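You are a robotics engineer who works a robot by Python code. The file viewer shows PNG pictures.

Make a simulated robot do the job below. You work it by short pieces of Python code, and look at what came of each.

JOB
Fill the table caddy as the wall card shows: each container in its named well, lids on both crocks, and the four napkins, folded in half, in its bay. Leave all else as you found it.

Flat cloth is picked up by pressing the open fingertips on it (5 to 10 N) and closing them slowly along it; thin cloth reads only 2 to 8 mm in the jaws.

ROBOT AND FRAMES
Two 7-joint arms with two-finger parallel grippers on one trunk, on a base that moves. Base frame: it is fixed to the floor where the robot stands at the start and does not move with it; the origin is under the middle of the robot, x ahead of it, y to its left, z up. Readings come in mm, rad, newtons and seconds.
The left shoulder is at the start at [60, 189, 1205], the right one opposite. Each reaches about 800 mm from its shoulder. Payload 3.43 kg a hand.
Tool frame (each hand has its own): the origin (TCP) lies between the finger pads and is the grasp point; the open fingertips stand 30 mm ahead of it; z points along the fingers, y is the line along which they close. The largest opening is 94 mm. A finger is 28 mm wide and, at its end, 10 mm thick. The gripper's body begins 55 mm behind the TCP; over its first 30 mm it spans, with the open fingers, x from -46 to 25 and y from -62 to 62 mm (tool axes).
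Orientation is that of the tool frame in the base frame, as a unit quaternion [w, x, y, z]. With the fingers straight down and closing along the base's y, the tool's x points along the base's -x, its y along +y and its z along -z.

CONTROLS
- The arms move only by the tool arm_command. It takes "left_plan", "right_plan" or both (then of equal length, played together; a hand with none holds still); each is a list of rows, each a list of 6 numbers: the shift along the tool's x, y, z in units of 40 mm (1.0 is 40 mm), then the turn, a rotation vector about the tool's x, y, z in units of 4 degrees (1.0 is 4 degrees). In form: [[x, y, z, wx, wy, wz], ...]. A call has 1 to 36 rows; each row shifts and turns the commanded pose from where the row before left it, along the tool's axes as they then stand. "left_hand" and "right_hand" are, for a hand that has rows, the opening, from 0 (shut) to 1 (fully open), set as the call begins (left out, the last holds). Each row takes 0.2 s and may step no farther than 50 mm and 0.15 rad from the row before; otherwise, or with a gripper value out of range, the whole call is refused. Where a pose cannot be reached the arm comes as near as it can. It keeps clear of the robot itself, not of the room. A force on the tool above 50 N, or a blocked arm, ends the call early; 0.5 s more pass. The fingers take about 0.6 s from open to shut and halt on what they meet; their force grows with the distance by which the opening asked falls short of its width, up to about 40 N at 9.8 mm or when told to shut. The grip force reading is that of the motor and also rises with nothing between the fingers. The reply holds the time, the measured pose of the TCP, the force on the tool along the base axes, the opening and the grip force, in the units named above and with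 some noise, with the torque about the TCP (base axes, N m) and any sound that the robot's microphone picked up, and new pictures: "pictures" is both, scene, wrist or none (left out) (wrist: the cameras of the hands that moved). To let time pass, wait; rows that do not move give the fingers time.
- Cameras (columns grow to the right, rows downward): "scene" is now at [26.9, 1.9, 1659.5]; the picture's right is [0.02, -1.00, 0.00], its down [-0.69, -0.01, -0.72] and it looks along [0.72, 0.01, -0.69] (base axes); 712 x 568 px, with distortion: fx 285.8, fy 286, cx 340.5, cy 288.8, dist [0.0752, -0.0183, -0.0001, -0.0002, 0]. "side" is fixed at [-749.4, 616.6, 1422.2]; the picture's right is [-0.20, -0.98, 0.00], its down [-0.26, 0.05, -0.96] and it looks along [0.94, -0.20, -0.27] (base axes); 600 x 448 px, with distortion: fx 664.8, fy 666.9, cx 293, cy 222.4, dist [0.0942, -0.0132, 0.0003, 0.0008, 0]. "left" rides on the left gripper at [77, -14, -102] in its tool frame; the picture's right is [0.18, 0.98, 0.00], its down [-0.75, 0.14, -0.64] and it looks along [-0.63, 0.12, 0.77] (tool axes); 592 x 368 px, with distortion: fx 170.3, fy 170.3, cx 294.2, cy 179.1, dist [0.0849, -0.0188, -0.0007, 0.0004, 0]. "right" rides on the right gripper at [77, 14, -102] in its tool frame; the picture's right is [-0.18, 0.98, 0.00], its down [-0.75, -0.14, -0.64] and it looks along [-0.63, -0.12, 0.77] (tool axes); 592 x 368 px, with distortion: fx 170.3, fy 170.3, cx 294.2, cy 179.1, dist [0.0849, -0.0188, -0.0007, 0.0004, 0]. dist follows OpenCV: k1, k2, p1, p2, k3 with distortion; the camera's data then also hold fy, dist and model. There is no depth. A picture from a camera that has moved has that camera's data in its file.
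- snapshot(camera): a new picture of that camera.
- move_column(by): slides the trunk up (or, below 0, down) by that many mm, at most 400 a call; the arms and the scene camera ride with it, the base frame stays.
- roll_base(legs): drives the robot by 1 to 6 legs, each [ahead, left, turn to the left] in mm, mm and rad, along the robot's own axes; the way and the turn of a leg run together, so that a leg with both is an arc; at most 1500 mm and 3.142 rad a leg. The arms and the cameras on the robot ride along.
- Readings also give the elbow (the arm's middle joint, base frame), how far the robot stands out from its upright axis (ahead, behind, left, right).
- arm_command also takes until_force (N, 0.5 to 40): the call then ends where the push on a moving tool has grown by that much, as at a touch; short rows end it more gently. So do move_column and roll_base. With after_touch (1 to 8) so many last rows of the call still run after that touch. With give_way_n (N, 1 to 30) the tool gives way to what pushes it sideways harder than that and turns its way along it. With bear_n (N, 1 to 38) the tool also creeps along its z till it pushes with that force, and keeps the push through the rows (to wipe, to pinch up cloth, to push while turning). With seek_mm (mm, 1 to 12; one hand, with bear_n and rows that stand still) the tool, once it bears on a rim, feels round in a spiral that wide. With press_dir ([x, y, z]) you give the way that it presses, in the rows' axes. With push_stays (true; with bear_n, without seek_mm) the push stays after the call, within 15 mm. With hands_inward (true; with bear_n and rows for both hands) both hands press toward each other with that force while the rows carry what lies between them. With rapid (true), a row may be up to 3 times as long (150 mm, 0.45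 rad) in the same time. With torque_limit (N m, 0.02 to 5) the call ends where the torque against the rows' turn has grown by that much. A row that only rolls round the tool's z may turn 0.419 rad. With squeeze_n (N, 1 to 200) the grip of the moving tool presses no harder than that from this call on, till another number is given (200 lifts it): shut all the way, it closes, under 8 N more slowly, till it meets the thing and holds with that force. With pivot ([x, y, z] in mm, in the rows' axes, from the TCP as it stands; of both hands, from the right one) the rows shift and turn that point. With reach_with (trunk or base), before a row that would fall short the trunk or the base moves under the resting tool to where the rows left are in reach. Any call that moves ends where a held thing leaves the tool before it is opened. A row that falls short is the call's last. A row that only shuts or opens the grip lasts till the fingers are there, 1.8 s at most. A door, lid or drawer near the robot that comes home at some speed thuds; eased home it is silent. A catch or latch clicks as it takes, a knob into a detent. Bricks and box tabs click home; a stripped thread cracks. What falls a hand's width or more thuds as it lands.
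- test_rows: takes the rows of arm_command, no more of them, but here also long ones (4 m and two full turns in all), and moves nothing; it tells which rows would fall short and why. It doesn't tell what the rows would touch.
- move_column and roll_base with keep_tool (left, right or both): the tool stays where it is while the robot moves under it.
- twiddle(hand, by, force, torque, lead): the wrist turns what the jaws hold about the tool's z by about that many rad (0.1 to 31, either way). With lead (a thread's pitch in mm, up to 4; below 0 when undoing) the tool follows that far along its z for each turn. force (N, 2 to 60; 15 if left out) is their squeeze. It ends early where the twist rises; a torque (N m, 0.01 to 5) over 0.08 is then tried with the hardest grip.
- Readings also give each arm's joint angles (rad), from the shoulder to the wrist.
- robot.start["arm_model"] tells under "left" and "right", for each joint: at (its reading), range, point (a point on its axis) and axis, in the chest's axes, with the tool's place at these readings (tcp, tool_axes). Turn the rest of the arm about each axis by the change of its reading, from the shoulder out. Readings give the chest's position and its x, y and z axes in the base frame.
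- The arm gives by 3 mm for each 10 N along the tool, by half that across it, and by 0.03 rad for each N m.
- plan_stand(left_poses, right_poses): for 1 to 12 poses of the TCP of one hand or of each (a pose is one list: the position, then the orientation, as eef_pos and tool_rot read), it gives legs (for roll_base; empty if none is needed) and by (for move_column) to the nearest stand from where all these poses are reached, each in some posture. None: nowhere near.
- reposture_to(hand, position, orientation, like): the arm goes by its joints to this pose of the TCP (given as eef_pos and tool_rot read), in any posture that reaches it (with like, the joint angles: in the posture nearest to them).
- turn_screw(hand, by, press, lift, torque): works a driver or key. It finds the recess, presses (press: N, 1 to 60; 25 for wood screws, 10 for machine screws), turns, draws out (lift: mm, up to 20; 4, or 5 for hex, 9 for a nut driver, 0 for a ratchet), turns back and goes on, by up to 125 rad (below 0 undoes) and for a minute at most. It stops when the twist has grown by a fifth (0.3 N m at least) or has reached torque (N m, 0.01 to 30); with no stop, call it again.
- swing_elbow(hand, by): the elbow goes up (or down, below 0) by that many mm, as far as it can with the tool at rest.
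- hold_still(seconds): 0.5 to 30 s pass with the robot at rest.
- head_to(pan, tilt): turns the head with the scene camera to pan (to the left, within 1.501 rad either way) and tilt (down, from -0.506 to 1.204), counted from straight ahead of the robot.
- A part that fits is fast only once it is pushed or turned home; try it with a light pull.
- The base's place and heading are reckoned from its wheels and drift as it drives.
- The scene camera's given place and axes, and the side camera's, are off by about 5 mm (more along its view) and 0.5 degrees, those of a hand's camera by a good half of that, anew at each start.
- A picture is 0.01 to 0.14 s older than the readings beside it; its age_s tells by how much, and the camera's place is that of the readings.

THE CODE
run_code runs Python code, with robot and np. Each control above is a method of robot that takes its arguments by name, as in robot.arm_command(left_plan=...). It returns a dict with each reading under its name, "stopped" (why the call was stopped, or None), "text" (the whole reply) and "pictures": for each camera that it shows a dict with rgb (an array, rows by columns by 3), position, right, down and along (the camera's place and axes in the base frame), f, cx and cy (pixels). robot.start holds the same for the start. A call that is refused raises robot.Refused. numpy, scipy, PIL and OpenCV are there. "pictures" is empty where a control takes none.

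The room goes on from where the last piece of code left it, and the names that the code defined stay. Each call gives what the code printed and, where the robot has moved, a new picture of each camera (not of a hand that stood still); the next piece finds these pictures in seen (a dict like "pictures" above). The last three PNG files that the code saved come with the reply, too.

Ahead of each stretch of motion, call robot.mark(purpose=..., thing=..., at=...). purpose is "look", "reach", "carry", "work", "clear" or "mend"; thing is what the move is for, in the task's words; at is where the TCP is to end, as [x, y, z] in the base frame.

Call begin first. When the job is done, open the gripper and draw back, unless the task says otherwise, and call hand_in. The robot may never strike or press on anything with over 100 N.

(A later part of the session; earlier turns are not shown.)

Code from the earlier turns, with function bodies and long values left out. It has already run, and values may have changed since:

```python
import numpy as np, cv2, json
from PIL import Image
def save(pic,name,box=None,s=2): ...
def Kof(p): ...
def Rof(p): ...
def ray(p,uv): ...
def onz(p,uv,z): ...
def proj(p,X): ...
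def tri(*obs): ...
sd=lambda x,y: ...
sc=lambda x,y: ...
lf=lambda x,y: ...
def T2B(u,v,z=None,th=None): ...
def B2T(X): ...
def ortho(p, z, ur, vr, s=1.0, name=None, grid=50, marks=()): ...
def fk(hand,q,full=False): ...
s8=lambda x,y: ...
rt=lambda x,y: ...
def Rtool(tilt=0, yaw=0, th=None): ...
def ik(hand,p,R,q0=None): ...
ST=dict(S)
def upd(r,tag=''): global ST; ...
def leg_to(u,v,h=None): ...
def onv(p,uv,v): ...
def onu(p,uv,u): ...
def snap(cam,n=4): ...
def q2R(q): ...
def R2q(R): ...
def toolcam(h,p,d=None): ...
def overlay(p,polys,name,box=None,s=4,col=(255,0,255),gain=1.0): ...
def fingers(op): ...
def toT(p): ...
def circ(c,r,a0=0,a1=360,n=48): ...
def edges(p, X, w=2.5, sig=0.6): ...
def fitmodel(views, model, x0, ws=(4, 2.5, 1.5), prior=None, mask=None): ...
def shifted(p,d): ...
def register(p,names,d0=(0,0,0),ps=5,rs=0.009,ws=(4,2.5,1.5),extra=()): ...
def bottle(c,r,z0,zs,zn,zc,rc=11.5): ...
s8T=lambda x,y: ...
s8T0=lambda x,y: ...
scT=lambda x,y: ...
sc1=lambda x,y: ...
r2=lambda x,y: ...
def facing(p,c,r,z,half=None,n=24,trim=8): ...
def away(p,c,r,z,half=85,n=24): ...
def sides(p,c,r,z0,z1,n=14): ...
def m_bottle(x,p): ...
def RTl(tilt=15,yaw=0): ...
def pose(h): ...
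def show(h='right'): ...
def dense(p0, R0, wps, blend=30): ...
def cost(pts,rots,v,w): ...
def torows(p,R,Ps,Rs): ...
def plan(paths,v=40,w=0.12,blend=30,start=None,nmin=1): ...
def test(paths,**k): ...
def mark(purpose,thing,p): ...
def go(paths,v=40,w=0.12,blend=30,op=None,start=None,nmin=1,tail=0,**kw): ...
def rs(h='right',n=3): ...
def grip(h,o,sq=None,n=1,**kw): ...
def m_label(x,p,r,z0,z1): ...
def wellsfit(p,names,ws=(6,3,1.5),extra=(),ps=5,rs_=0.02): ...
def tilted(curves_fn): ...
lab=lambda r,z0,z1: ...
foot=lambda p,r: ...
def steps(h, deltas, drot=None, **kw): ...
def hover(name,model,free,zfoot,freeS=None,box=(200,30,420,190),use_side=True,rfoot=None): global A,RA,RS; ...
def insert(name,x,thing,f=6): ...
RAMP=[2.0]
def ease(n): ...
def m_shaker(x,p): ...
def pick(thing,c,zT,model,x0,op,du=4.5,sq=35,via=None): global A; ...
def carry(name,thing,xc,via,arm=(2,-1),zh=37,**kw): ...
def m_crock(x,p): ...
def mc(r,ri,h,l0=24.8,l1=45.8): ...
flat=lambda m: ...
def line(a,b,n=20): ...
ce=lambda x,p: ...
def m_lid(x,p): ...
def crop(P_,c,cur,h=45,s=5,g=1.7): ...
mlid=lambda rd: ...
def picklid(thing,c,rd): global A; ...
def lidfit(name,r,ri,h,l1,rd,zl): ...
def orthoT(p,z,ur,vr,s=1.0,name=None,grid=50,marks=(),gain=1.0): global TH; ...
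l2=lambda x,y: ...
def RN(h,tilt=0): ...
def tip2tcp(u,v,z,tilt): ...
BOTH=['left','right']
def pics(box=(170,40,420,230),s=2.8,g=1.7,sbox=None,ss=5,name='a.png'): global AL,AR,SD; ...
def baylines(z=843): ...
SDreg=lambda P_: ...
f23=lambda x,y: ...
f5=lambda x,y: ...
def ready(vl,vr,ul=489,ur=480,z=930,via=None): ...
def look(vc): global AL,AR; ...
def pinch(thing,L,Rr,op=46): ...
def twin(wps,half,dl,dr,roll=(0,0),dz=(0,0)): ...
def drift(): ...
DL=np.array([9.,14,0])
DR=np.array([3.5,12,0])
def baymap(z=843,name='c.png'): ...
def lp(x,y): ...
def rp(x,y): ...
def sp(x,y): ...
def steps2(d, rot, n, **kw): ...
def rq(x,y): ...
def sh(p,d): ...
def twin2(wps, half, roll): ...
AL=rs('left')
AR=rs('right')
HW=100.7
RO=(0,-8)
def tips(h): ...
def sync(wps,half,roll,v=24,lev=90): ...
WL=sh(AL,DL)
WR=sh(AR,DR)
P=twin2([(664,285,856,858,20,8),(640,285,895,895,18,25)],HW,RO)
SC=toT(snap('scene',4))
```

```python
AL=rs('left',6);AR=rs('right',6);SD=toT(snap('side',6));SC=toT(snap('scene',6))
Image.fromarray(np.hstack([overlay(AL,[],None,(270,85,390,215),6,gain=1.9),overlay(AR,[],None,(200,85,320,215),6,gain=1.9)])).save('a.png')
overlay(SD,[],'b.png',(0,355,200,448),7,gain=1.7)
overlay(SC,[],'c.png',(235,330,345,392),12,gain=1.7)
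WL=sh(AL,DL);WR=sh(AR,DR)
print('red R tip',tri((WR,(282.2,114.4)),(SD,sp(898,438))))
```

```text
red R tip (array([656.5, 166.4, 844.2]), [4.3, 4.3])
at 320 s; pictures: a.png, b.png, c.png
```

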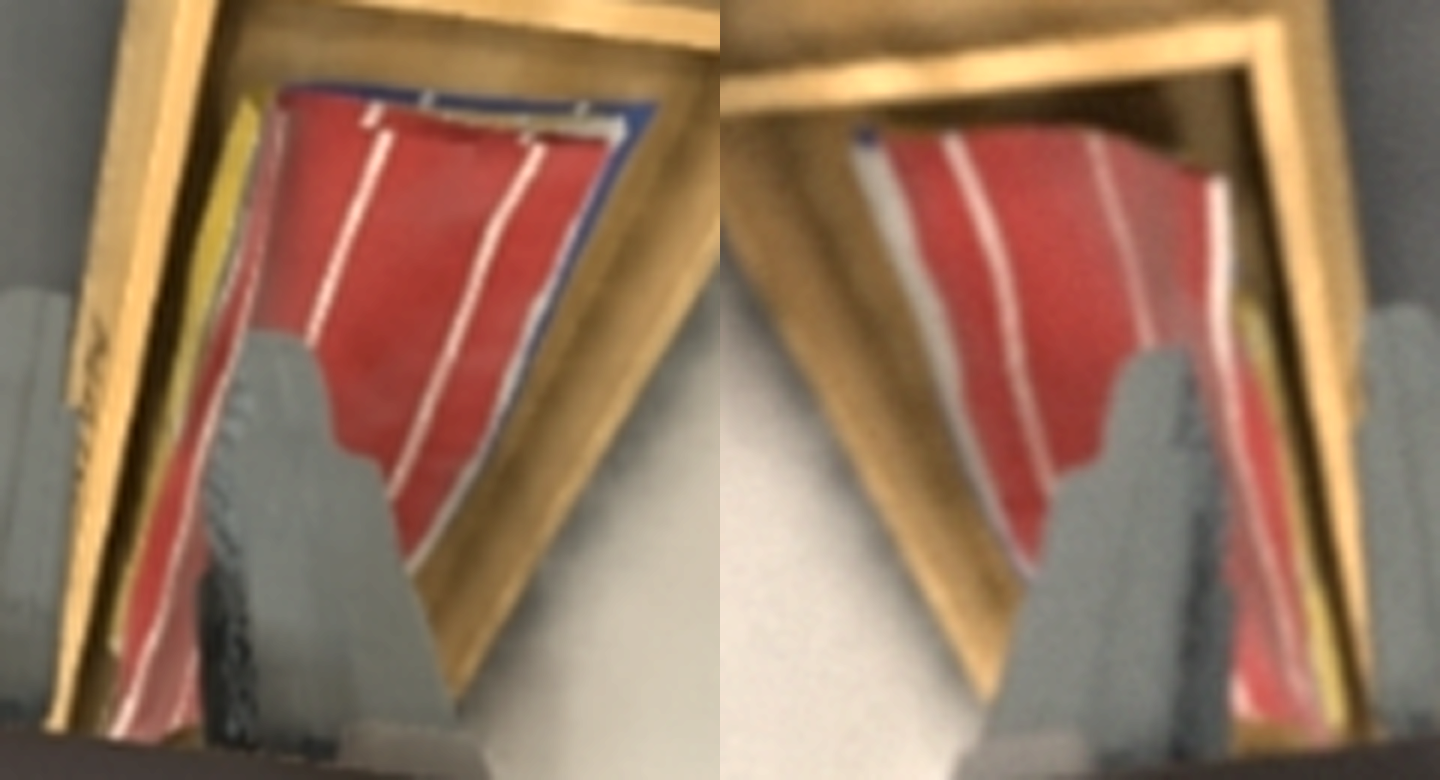

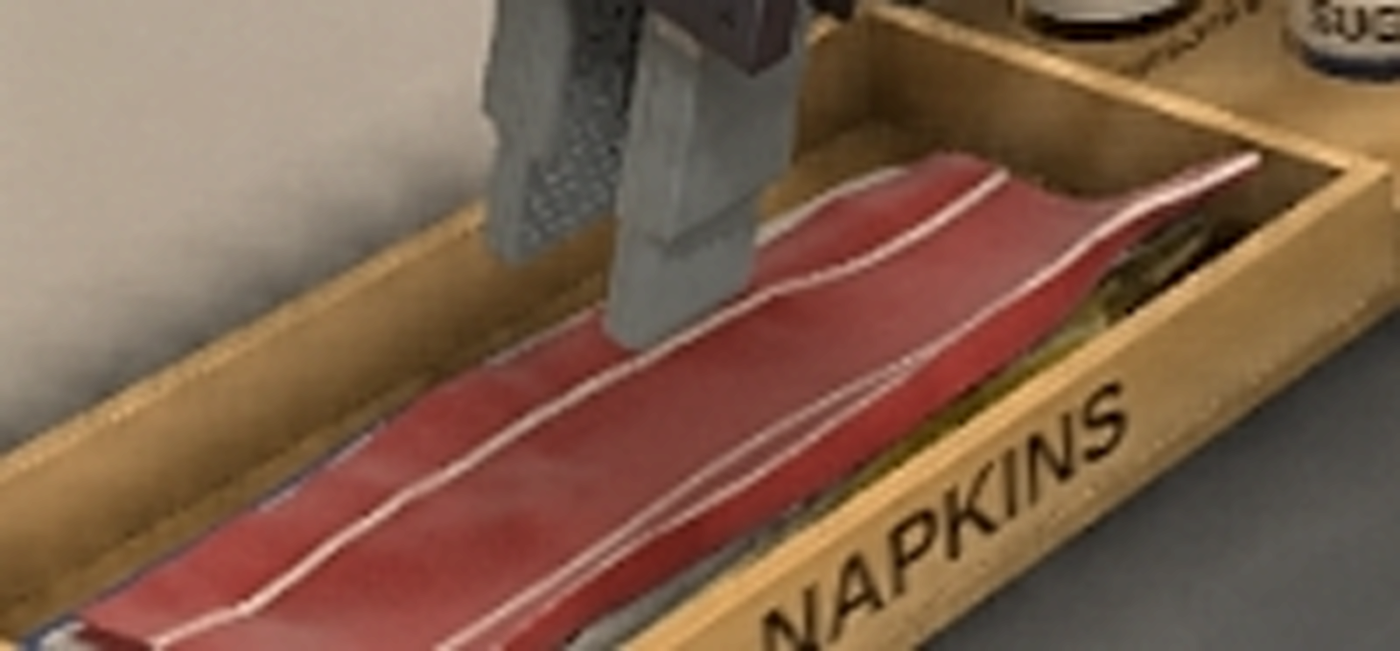

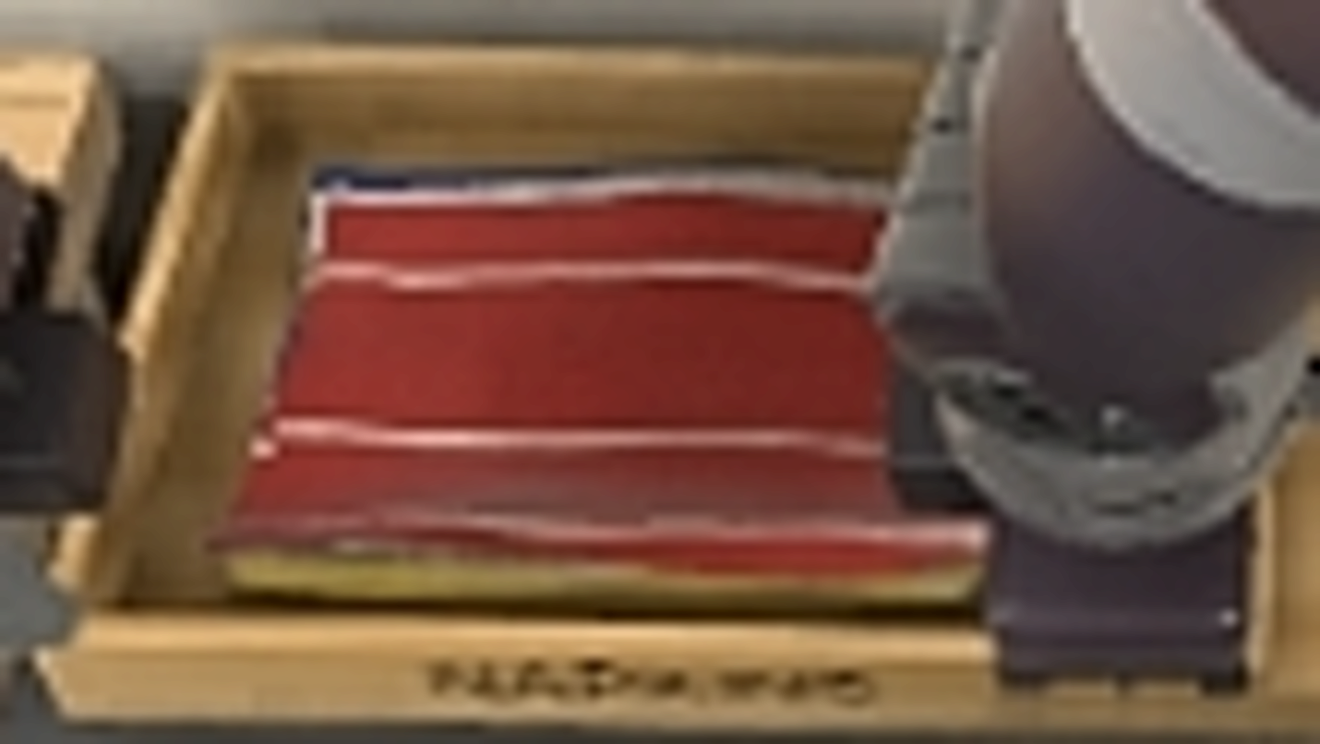

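```python
sq=lambda x,y:(x/7,y/7+355)
print('rim corners seen at',onz(SD,sq(1343,172),843),onz(SD,sq(868,14),843))
off=(onz(SD,sq(1343,172),843)-np.array([641,141,843])+onz(SD,sq(868,14),843)-np.array([805,141,843]))/2
WS=sh(SD,off);print(off)
def curve(cam,pts):
    pts=np.array(pts,float);t=np.linspace(0,len(pts)-1,200);return [(cam,(np.interp(a,range(len(pts)),pts[:,0]),np.interp(a,range(len(pts)),pts[:,1]))) for a in t]
cl=curve(WL,[(x/6+270,y/6+85) for x,y in[(283,115),(268,190),(255,270),(243,330),(215,410),(180,590),(150,680),(118,735)]])
cr=curve(WR,[((x-720)/6+200,y/6+85) for x,y in[(1218,180),(1217,280),(1222,400),(1240,500),(1275,600),(1305,700)]])
for p in[(1255,160),(1130,215),(1030,285),(915,368),(780,455),(640,535),(500,630)]:
    o=[]
    for c in(cl,cr):
        b=min((tri((WS,sq(*p)),k) for k in c),key=lambda r:r[1][0]);o.append((b[0].round(),b[1][0]))
    print(p,o)
overlay(SD,[],'a.png',(0,115,310,448),3.4,gain=1.6)
```

```text
rim corners seen at [640.9 157.8 843. ] [806. 157. 843.]
[ 0.5 16.4  0. ]
(1255, 160) [(array([675., 145., 826.]), 11.8), (array([647., 166., 856.]), 0.0)]
(1130, 215) [(array([658., 199., 854.]), 0.1), (array([656., 201., 855.]), 0.1)]
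(1030, 285) [(array([671., 219., 841.]), 0.2), (array([664., 227., 847.]), 0.0)]
(915, 368) [(array([677., 252., 835.]), 0.2), (array([670., 259., 840.]), 0.1)]
(780, 455) [(array([672., 299., 838.]), 0.3), (array([666., 303., 843.]), 0.1)]
(640, 535) [(array([668., 341., 843.]), 0.1), (array([662., 347., 848.]), 0.0)]
(500, 630) [(array([669., 379., 841.]), 0.1), (array([673., 372., 833.]), 4.0)]
at 320 s; pictures: a.png
```

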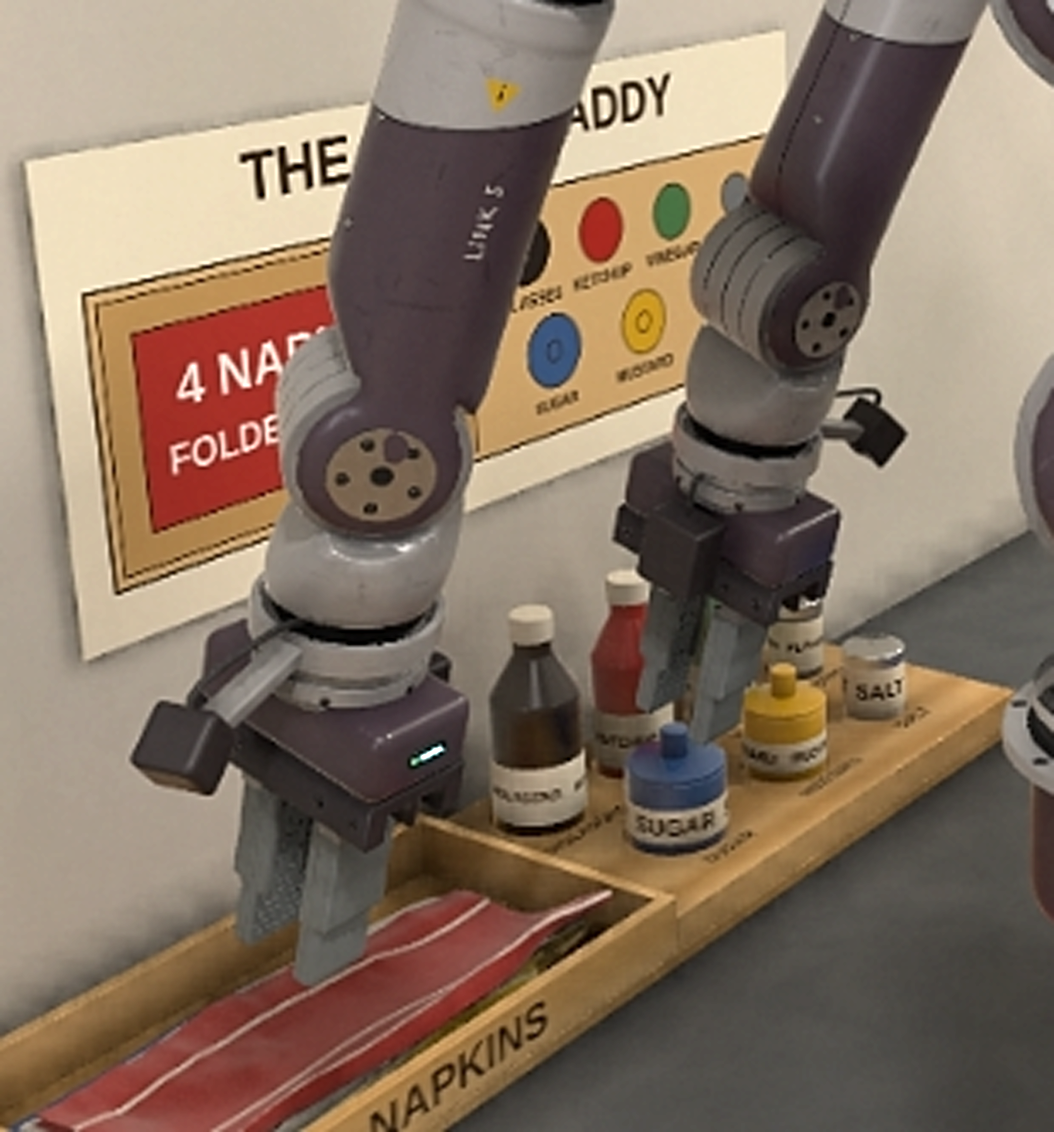

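```python
rq2=lambda x,y:((x-720)/6+200,y/6+85)
cR=onz(AR,rq2(1248,66),843);cR2=onz(AR,(196,103.5),843);print(cR,cR2)
WR2=sh(AR,cR-np.array([641,141,843]));WS2=sh(SD,onz(SD,sq(1343,172),843)-np.array([641,141,843]))
print('tip',tri((WR2,rq2(1219,178)),(WS2,sq(1256,158))))
print('back corner',tri((WR2,rq2(886,137)),(WS2,sq(955,154))))
print('100 stripe',tri((WR2,rq2(950,135)),(WS2,sq(1005,174))))
overlay(AR,[],'a.png',(180,75,320,165),9,gain=2.1)
overlay(SD,[],'b.png',(120,350,205,415),14,gain=2.1)
```

```text
[641.8 153.2 843. ] [799.  149.2 843. ]
tip (array([650.3, 161.5, 853.4]), [0.7, 0.7])
back corner (array([762. , 154.2, 820.3]), [0.3, 0.3])
100 stripe (array([742. , 155.7, 820.3]), [1.1, 1.1])
at 320 s; pictures: a.png, b.png
```

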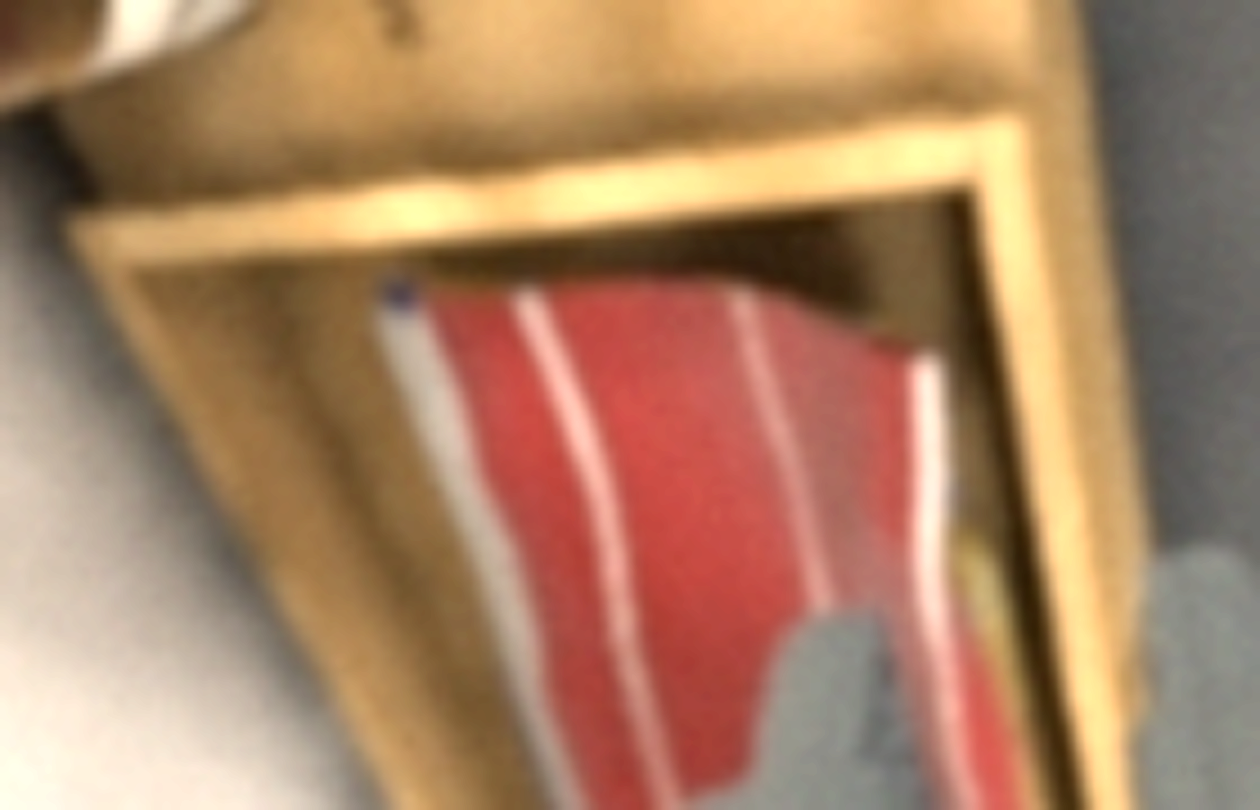

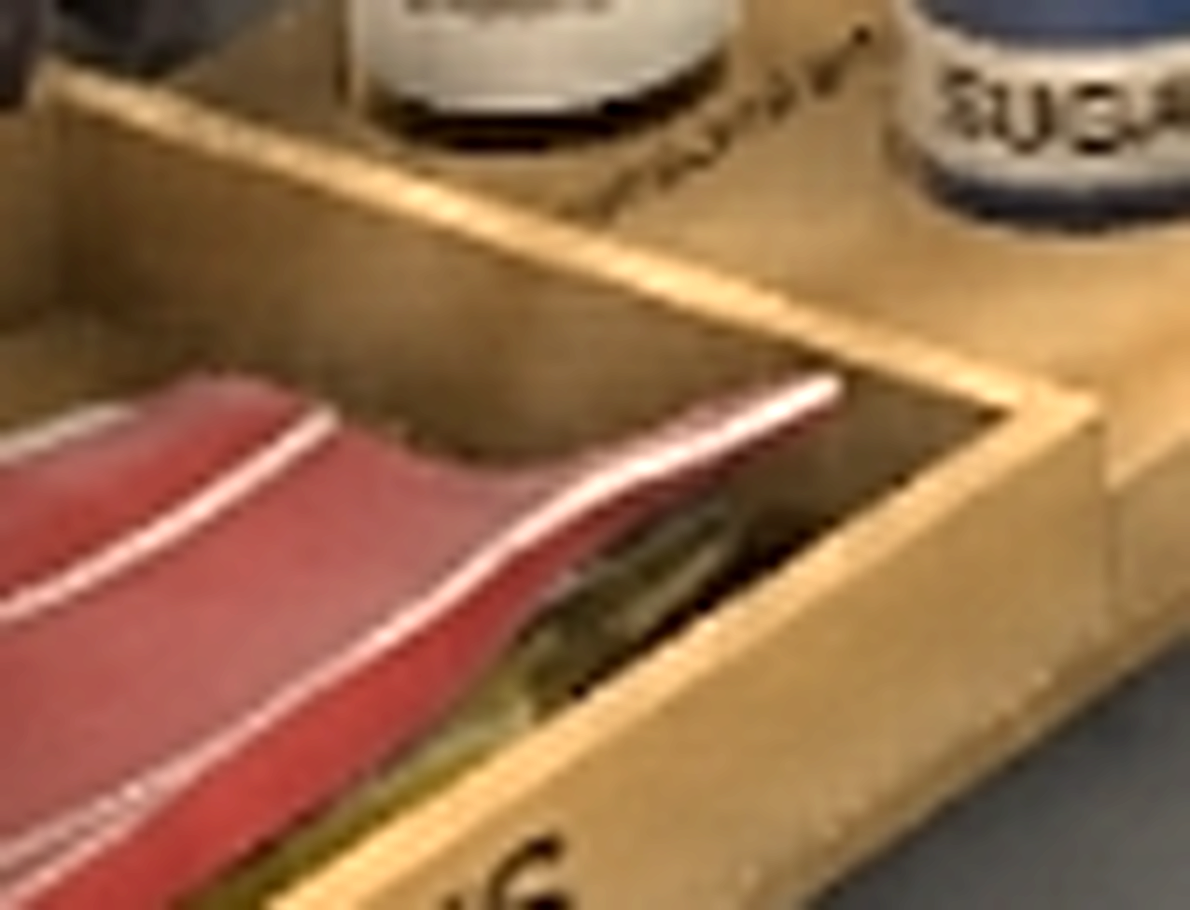

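```python
Rp=RN('right',10);D2=np.array([2.5,12,0])
def tp(u,v,z): return np.array([u,v,z])-30*Rp[:,2]+D2
RAMP[0]=2.5
P={'right':[(tp(678,179,893),Rp,25),(tp(681,179,858),Rp)]}
test({'right':P['right']+[(tp(681,179,828),Rp)]},v=22)
mark('work','napkins',tp(681,179,828))
go(P,v=22)
pics(box=(140,20,450,230),s=2.3,sbox=(0,290,240,448),ss=5)
```

```text
10 rows: every row is in reach
["right joints allow a turn about the tool's z of: [3.84, -2.094]", 'stops so far: 4, the hardest at 72 N']
right T [678.6 191.7 887.5] tilt u/v [9.9 0.2] yaw 90.2 F [ 0.4  0.1 -0.2] op 23.0 gf 0.0 t 322.4
   err [ 0.3  0.7 -0. ] [2. 1. 4.]
at 322 s; pictures: scene, right, side, a.png, b.png
```

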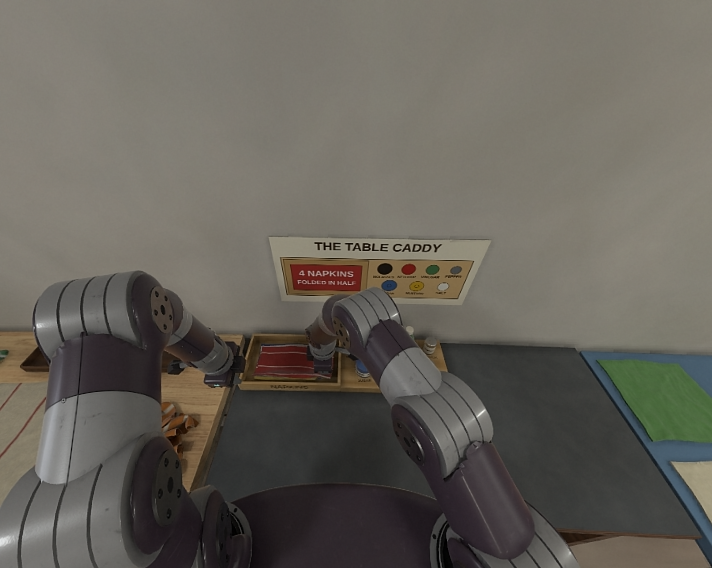

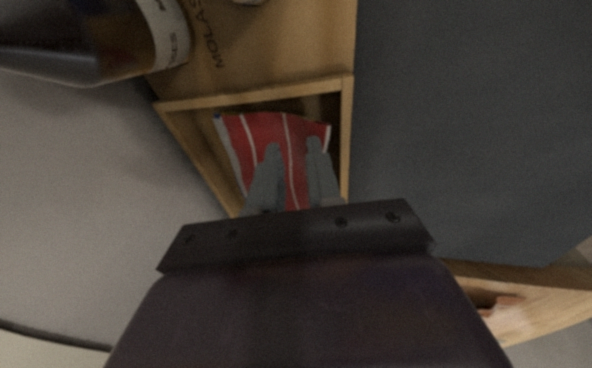

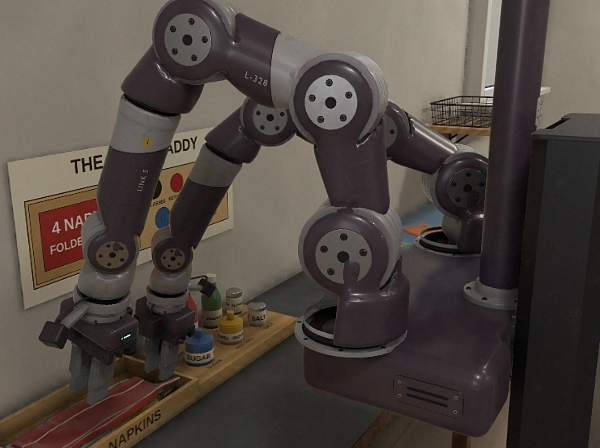

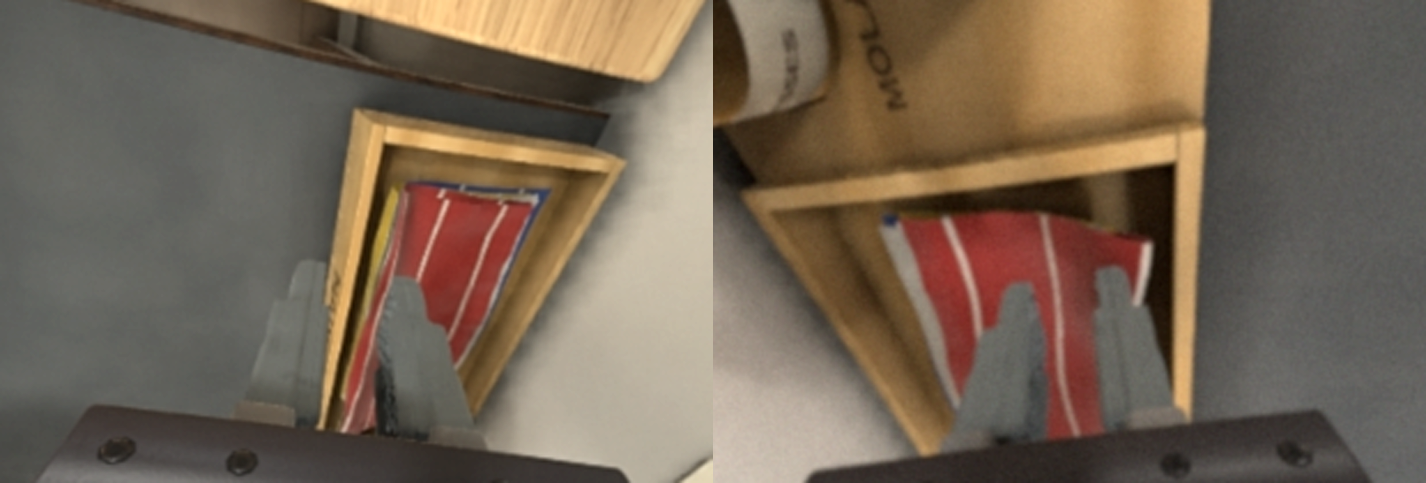

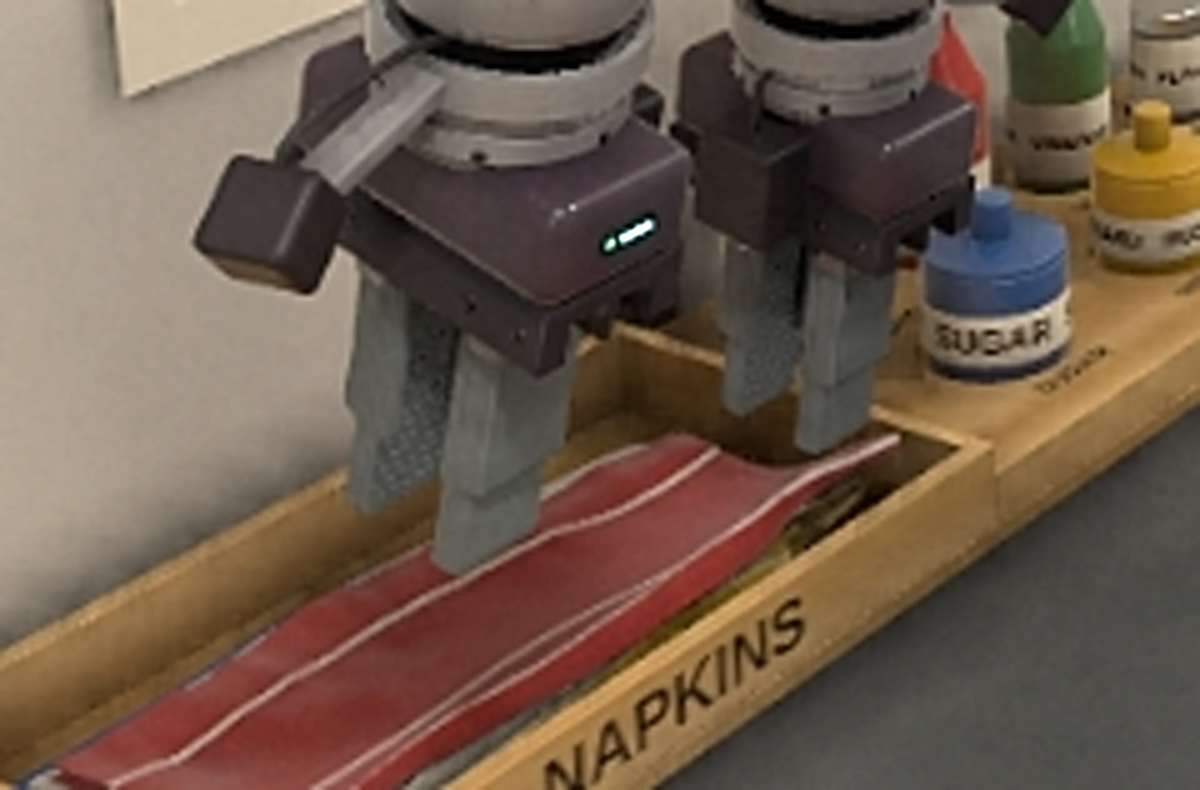

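```python
r=steps('right',[(-0.3,0,-4.4)]*7+[(0,0,0)],until_force=3)
pics(box=(140,20,450,230),s=2.3,sbox=(0,290,240,448),ss=5)
```

```text
stopped: None
['stops so far: 4, the hardest at 72 N']
right T [676.5 191.8 856.9] tilt u/v [10.1  0.1] yaw 90.2 F [ 0.4 -0.2 -0.1] op 23.0 gf 0.1 t 324.1
   moved [ -2.1   0.1 -30.6]
at 324 s; pictures: scene, right, side, a.png, b.png
```

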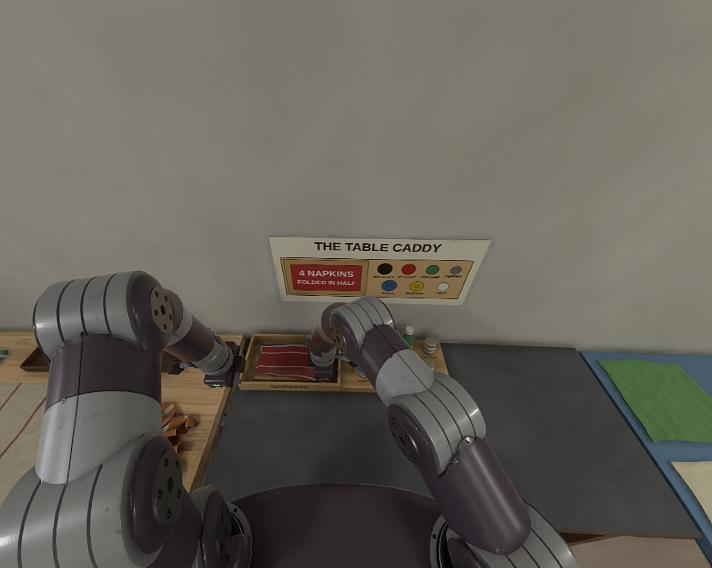

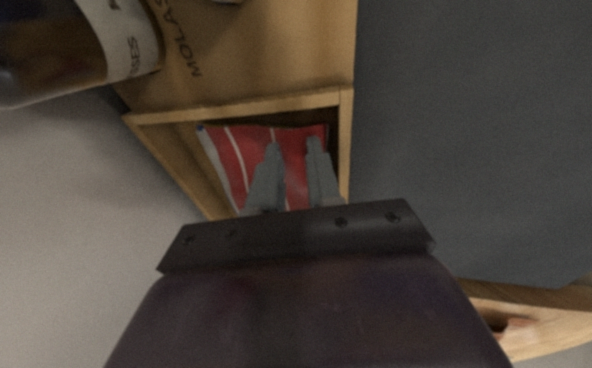

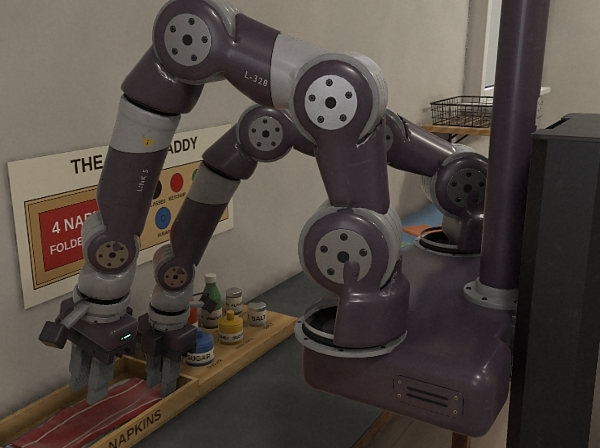

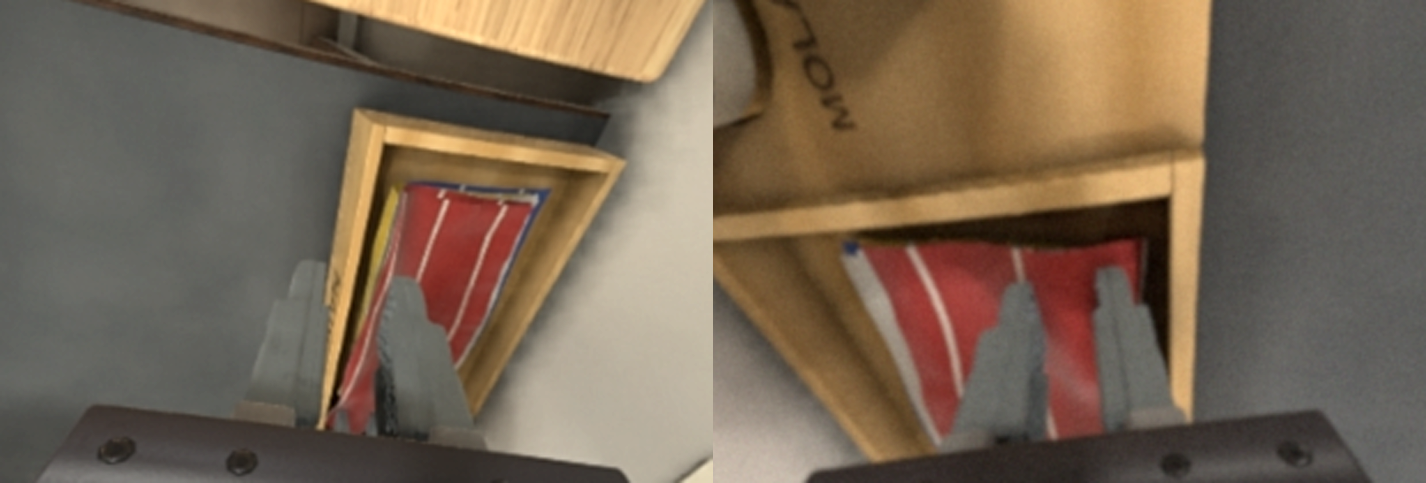

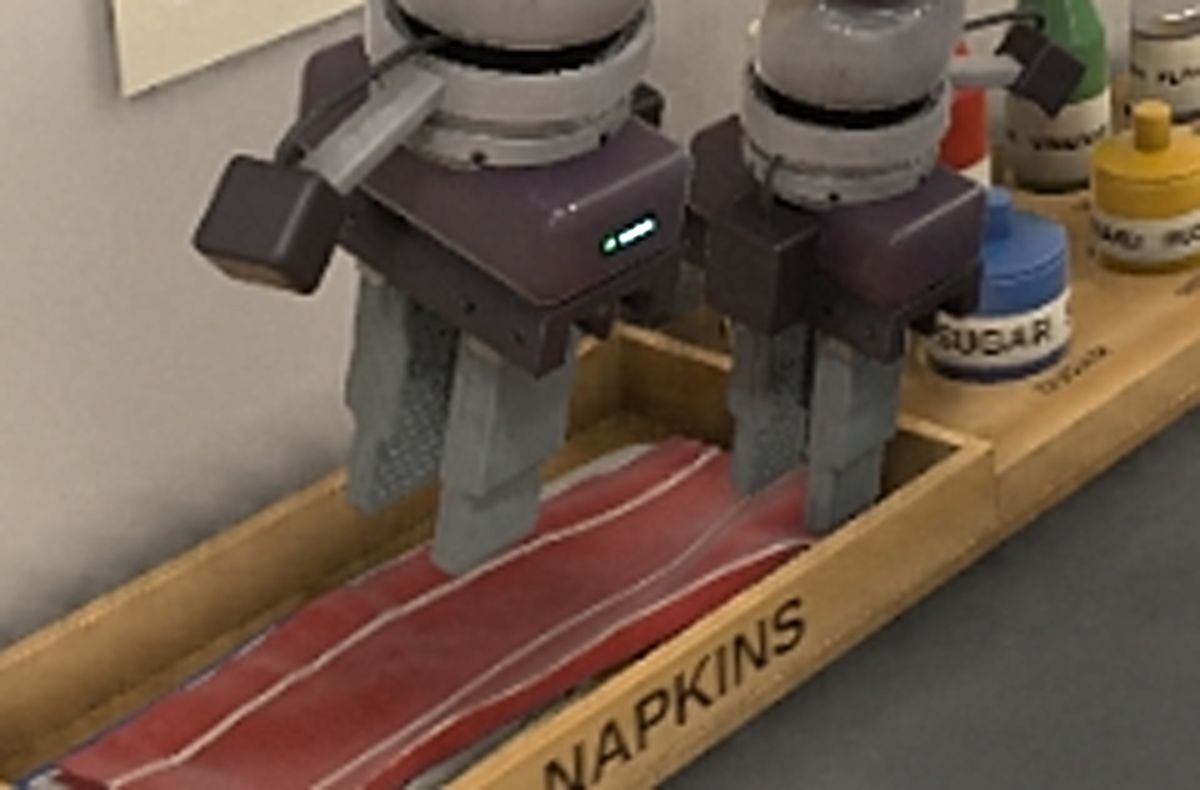

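```python
mark('clear','napkins',tp(650,179,920))
go({'right':[(tp(677,179,875),Rp,20),(tp(650,179,920),Rp)]},v=18)
pics(box=(140,20,450,230),s=2.3,sbox=(0,290,240,448),ss=5)
```

```text
["right joints allow a turn about the tool's z of: [3.665, -2.269]", 'stops so far: 4, the hardest at 72 N']
right T [646.5 190.2 948.7] tilt u/v [10.1  0.1] yaw 90.2 F [ 0.4 -0.1 -0.3] op 23.0 gf 0.1 t 326.0
   err [-0.8 -0.8 -0.8] [ 1. -2.  3.]
at 326 s; pictures: scene, right, side, a.png, b.png
```

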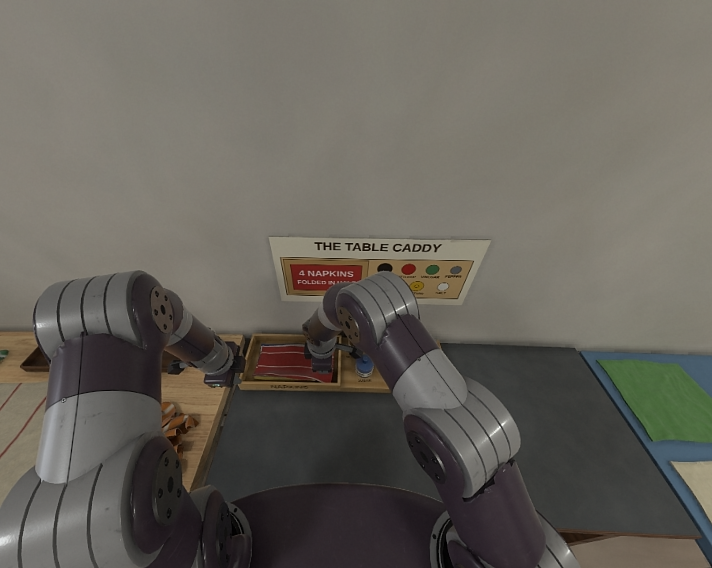

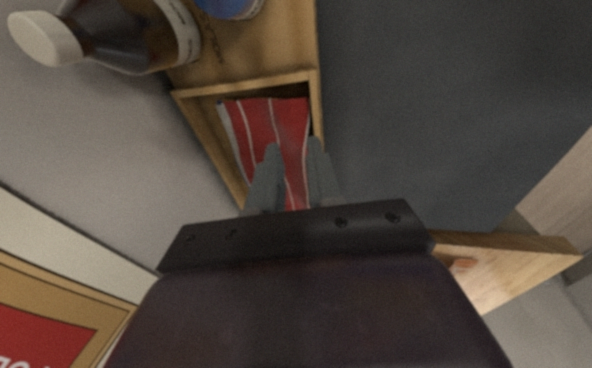

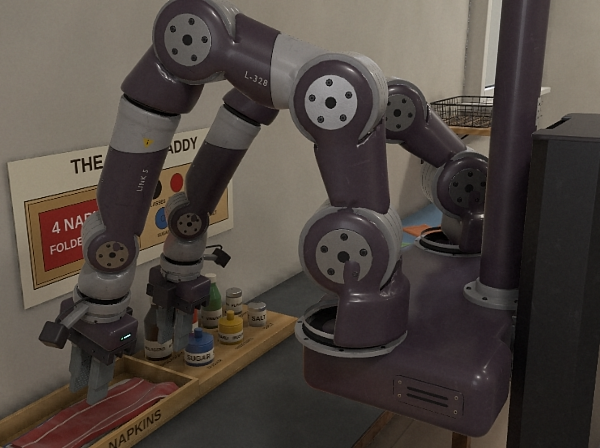

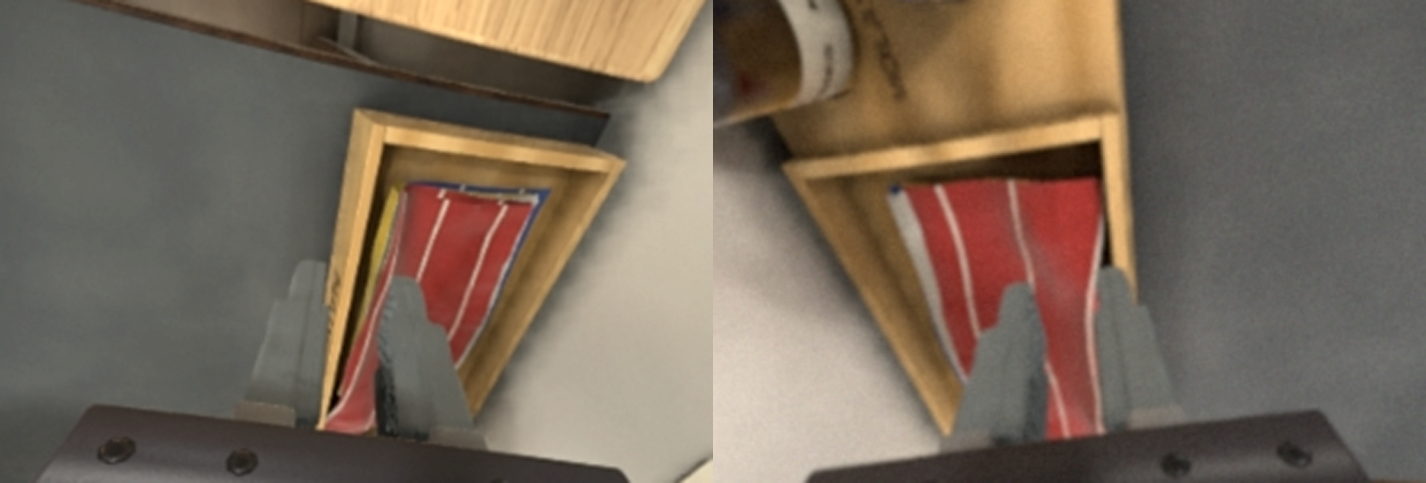

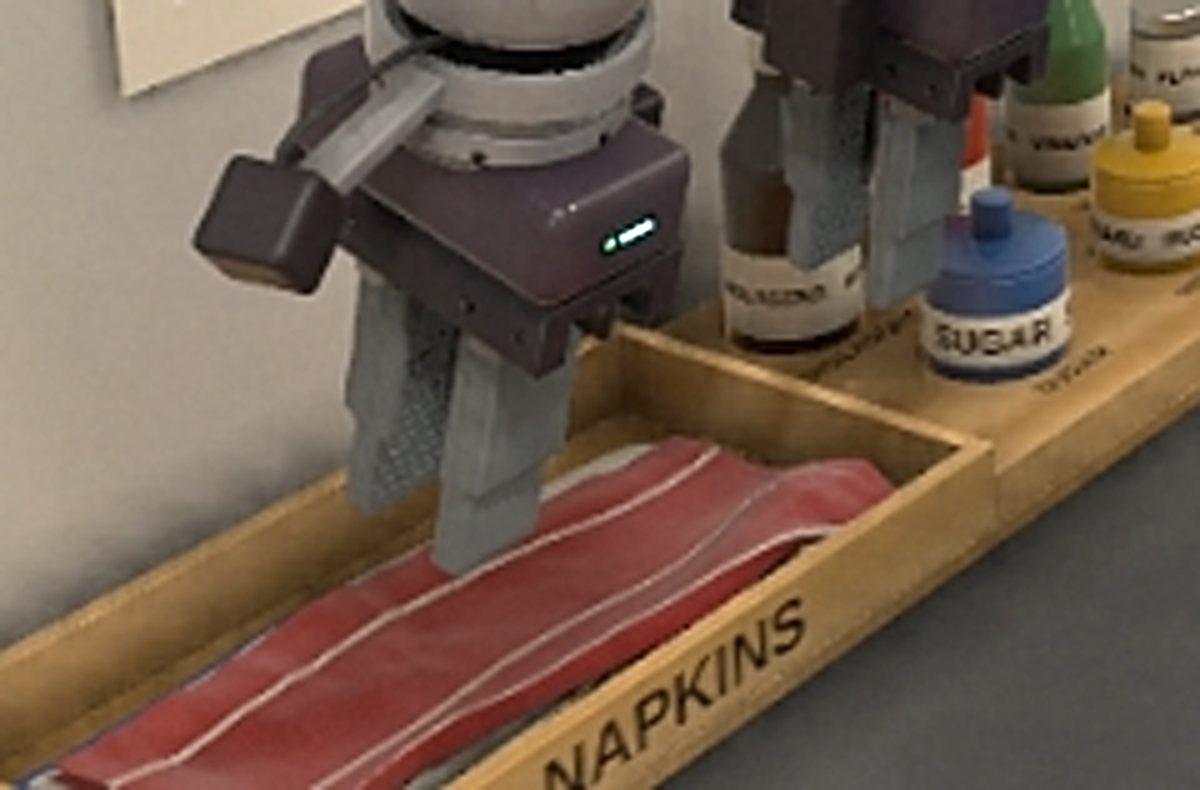

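```python
RAMP[0]=3
P={'left':[((520,425,1000),RN('left',10))],'right':[((590,160,985),Rp,40),((510,60,1000),Rp)]}
test(P,v=30)
mark('clear','caddy',(510,60,1000))
go(P,v=30,op={'left':94,'right':94})
r=upd(robot.hold_still(seconds=2.0),'hold')
AL=rs('left',4);AR=rs('right',4);SD=toT(snap('side',6));SC=toT(snap('scene',6))
overlay(SD,[],'a.png',(0,115,310,448),3.4,gain=1.6)
overlay(SC,[],'b.png',(230,230,500,400),5,gain=1.6)
Image.fromarray(np.hstack([overlay(AL,[],None,(280,40,520,230),3,gain=1.8),overlay(AR,[],None,(60,20,300,210),3,gain=1.8)])).save('c.png')
```

```text
10 rows: every row is in reach
["left joints allow a turn about the tool's z of: [0.873, -6.283]", "right joints allow a turn about the tool's z of: [3.84, -4.189]", 'stops so far: 4, the hardest at 72 N']
left T [ 519.9  424.8 1000.4] tilt u/v [10.  -0.1] yaw -90.0 F [-0.1 -0.1  1. ] op 93.4 gf 0.1 t 328.6
   err [-0.1 -0.2  0.4] [-1. -1. -1.]
right T [ 509.5   60.  1000.1] tilt u/v [9.5 0.2] yaw 89.9 F [ 0.4  0.1 -0.5] op 94.1 gf 0.1 t 328.6
   err [-0.5 -0.   0.1] [ 4.  8. -1.]
at 331 s; pictures: scene, right, left, side, a.png, b.png, c.png
```

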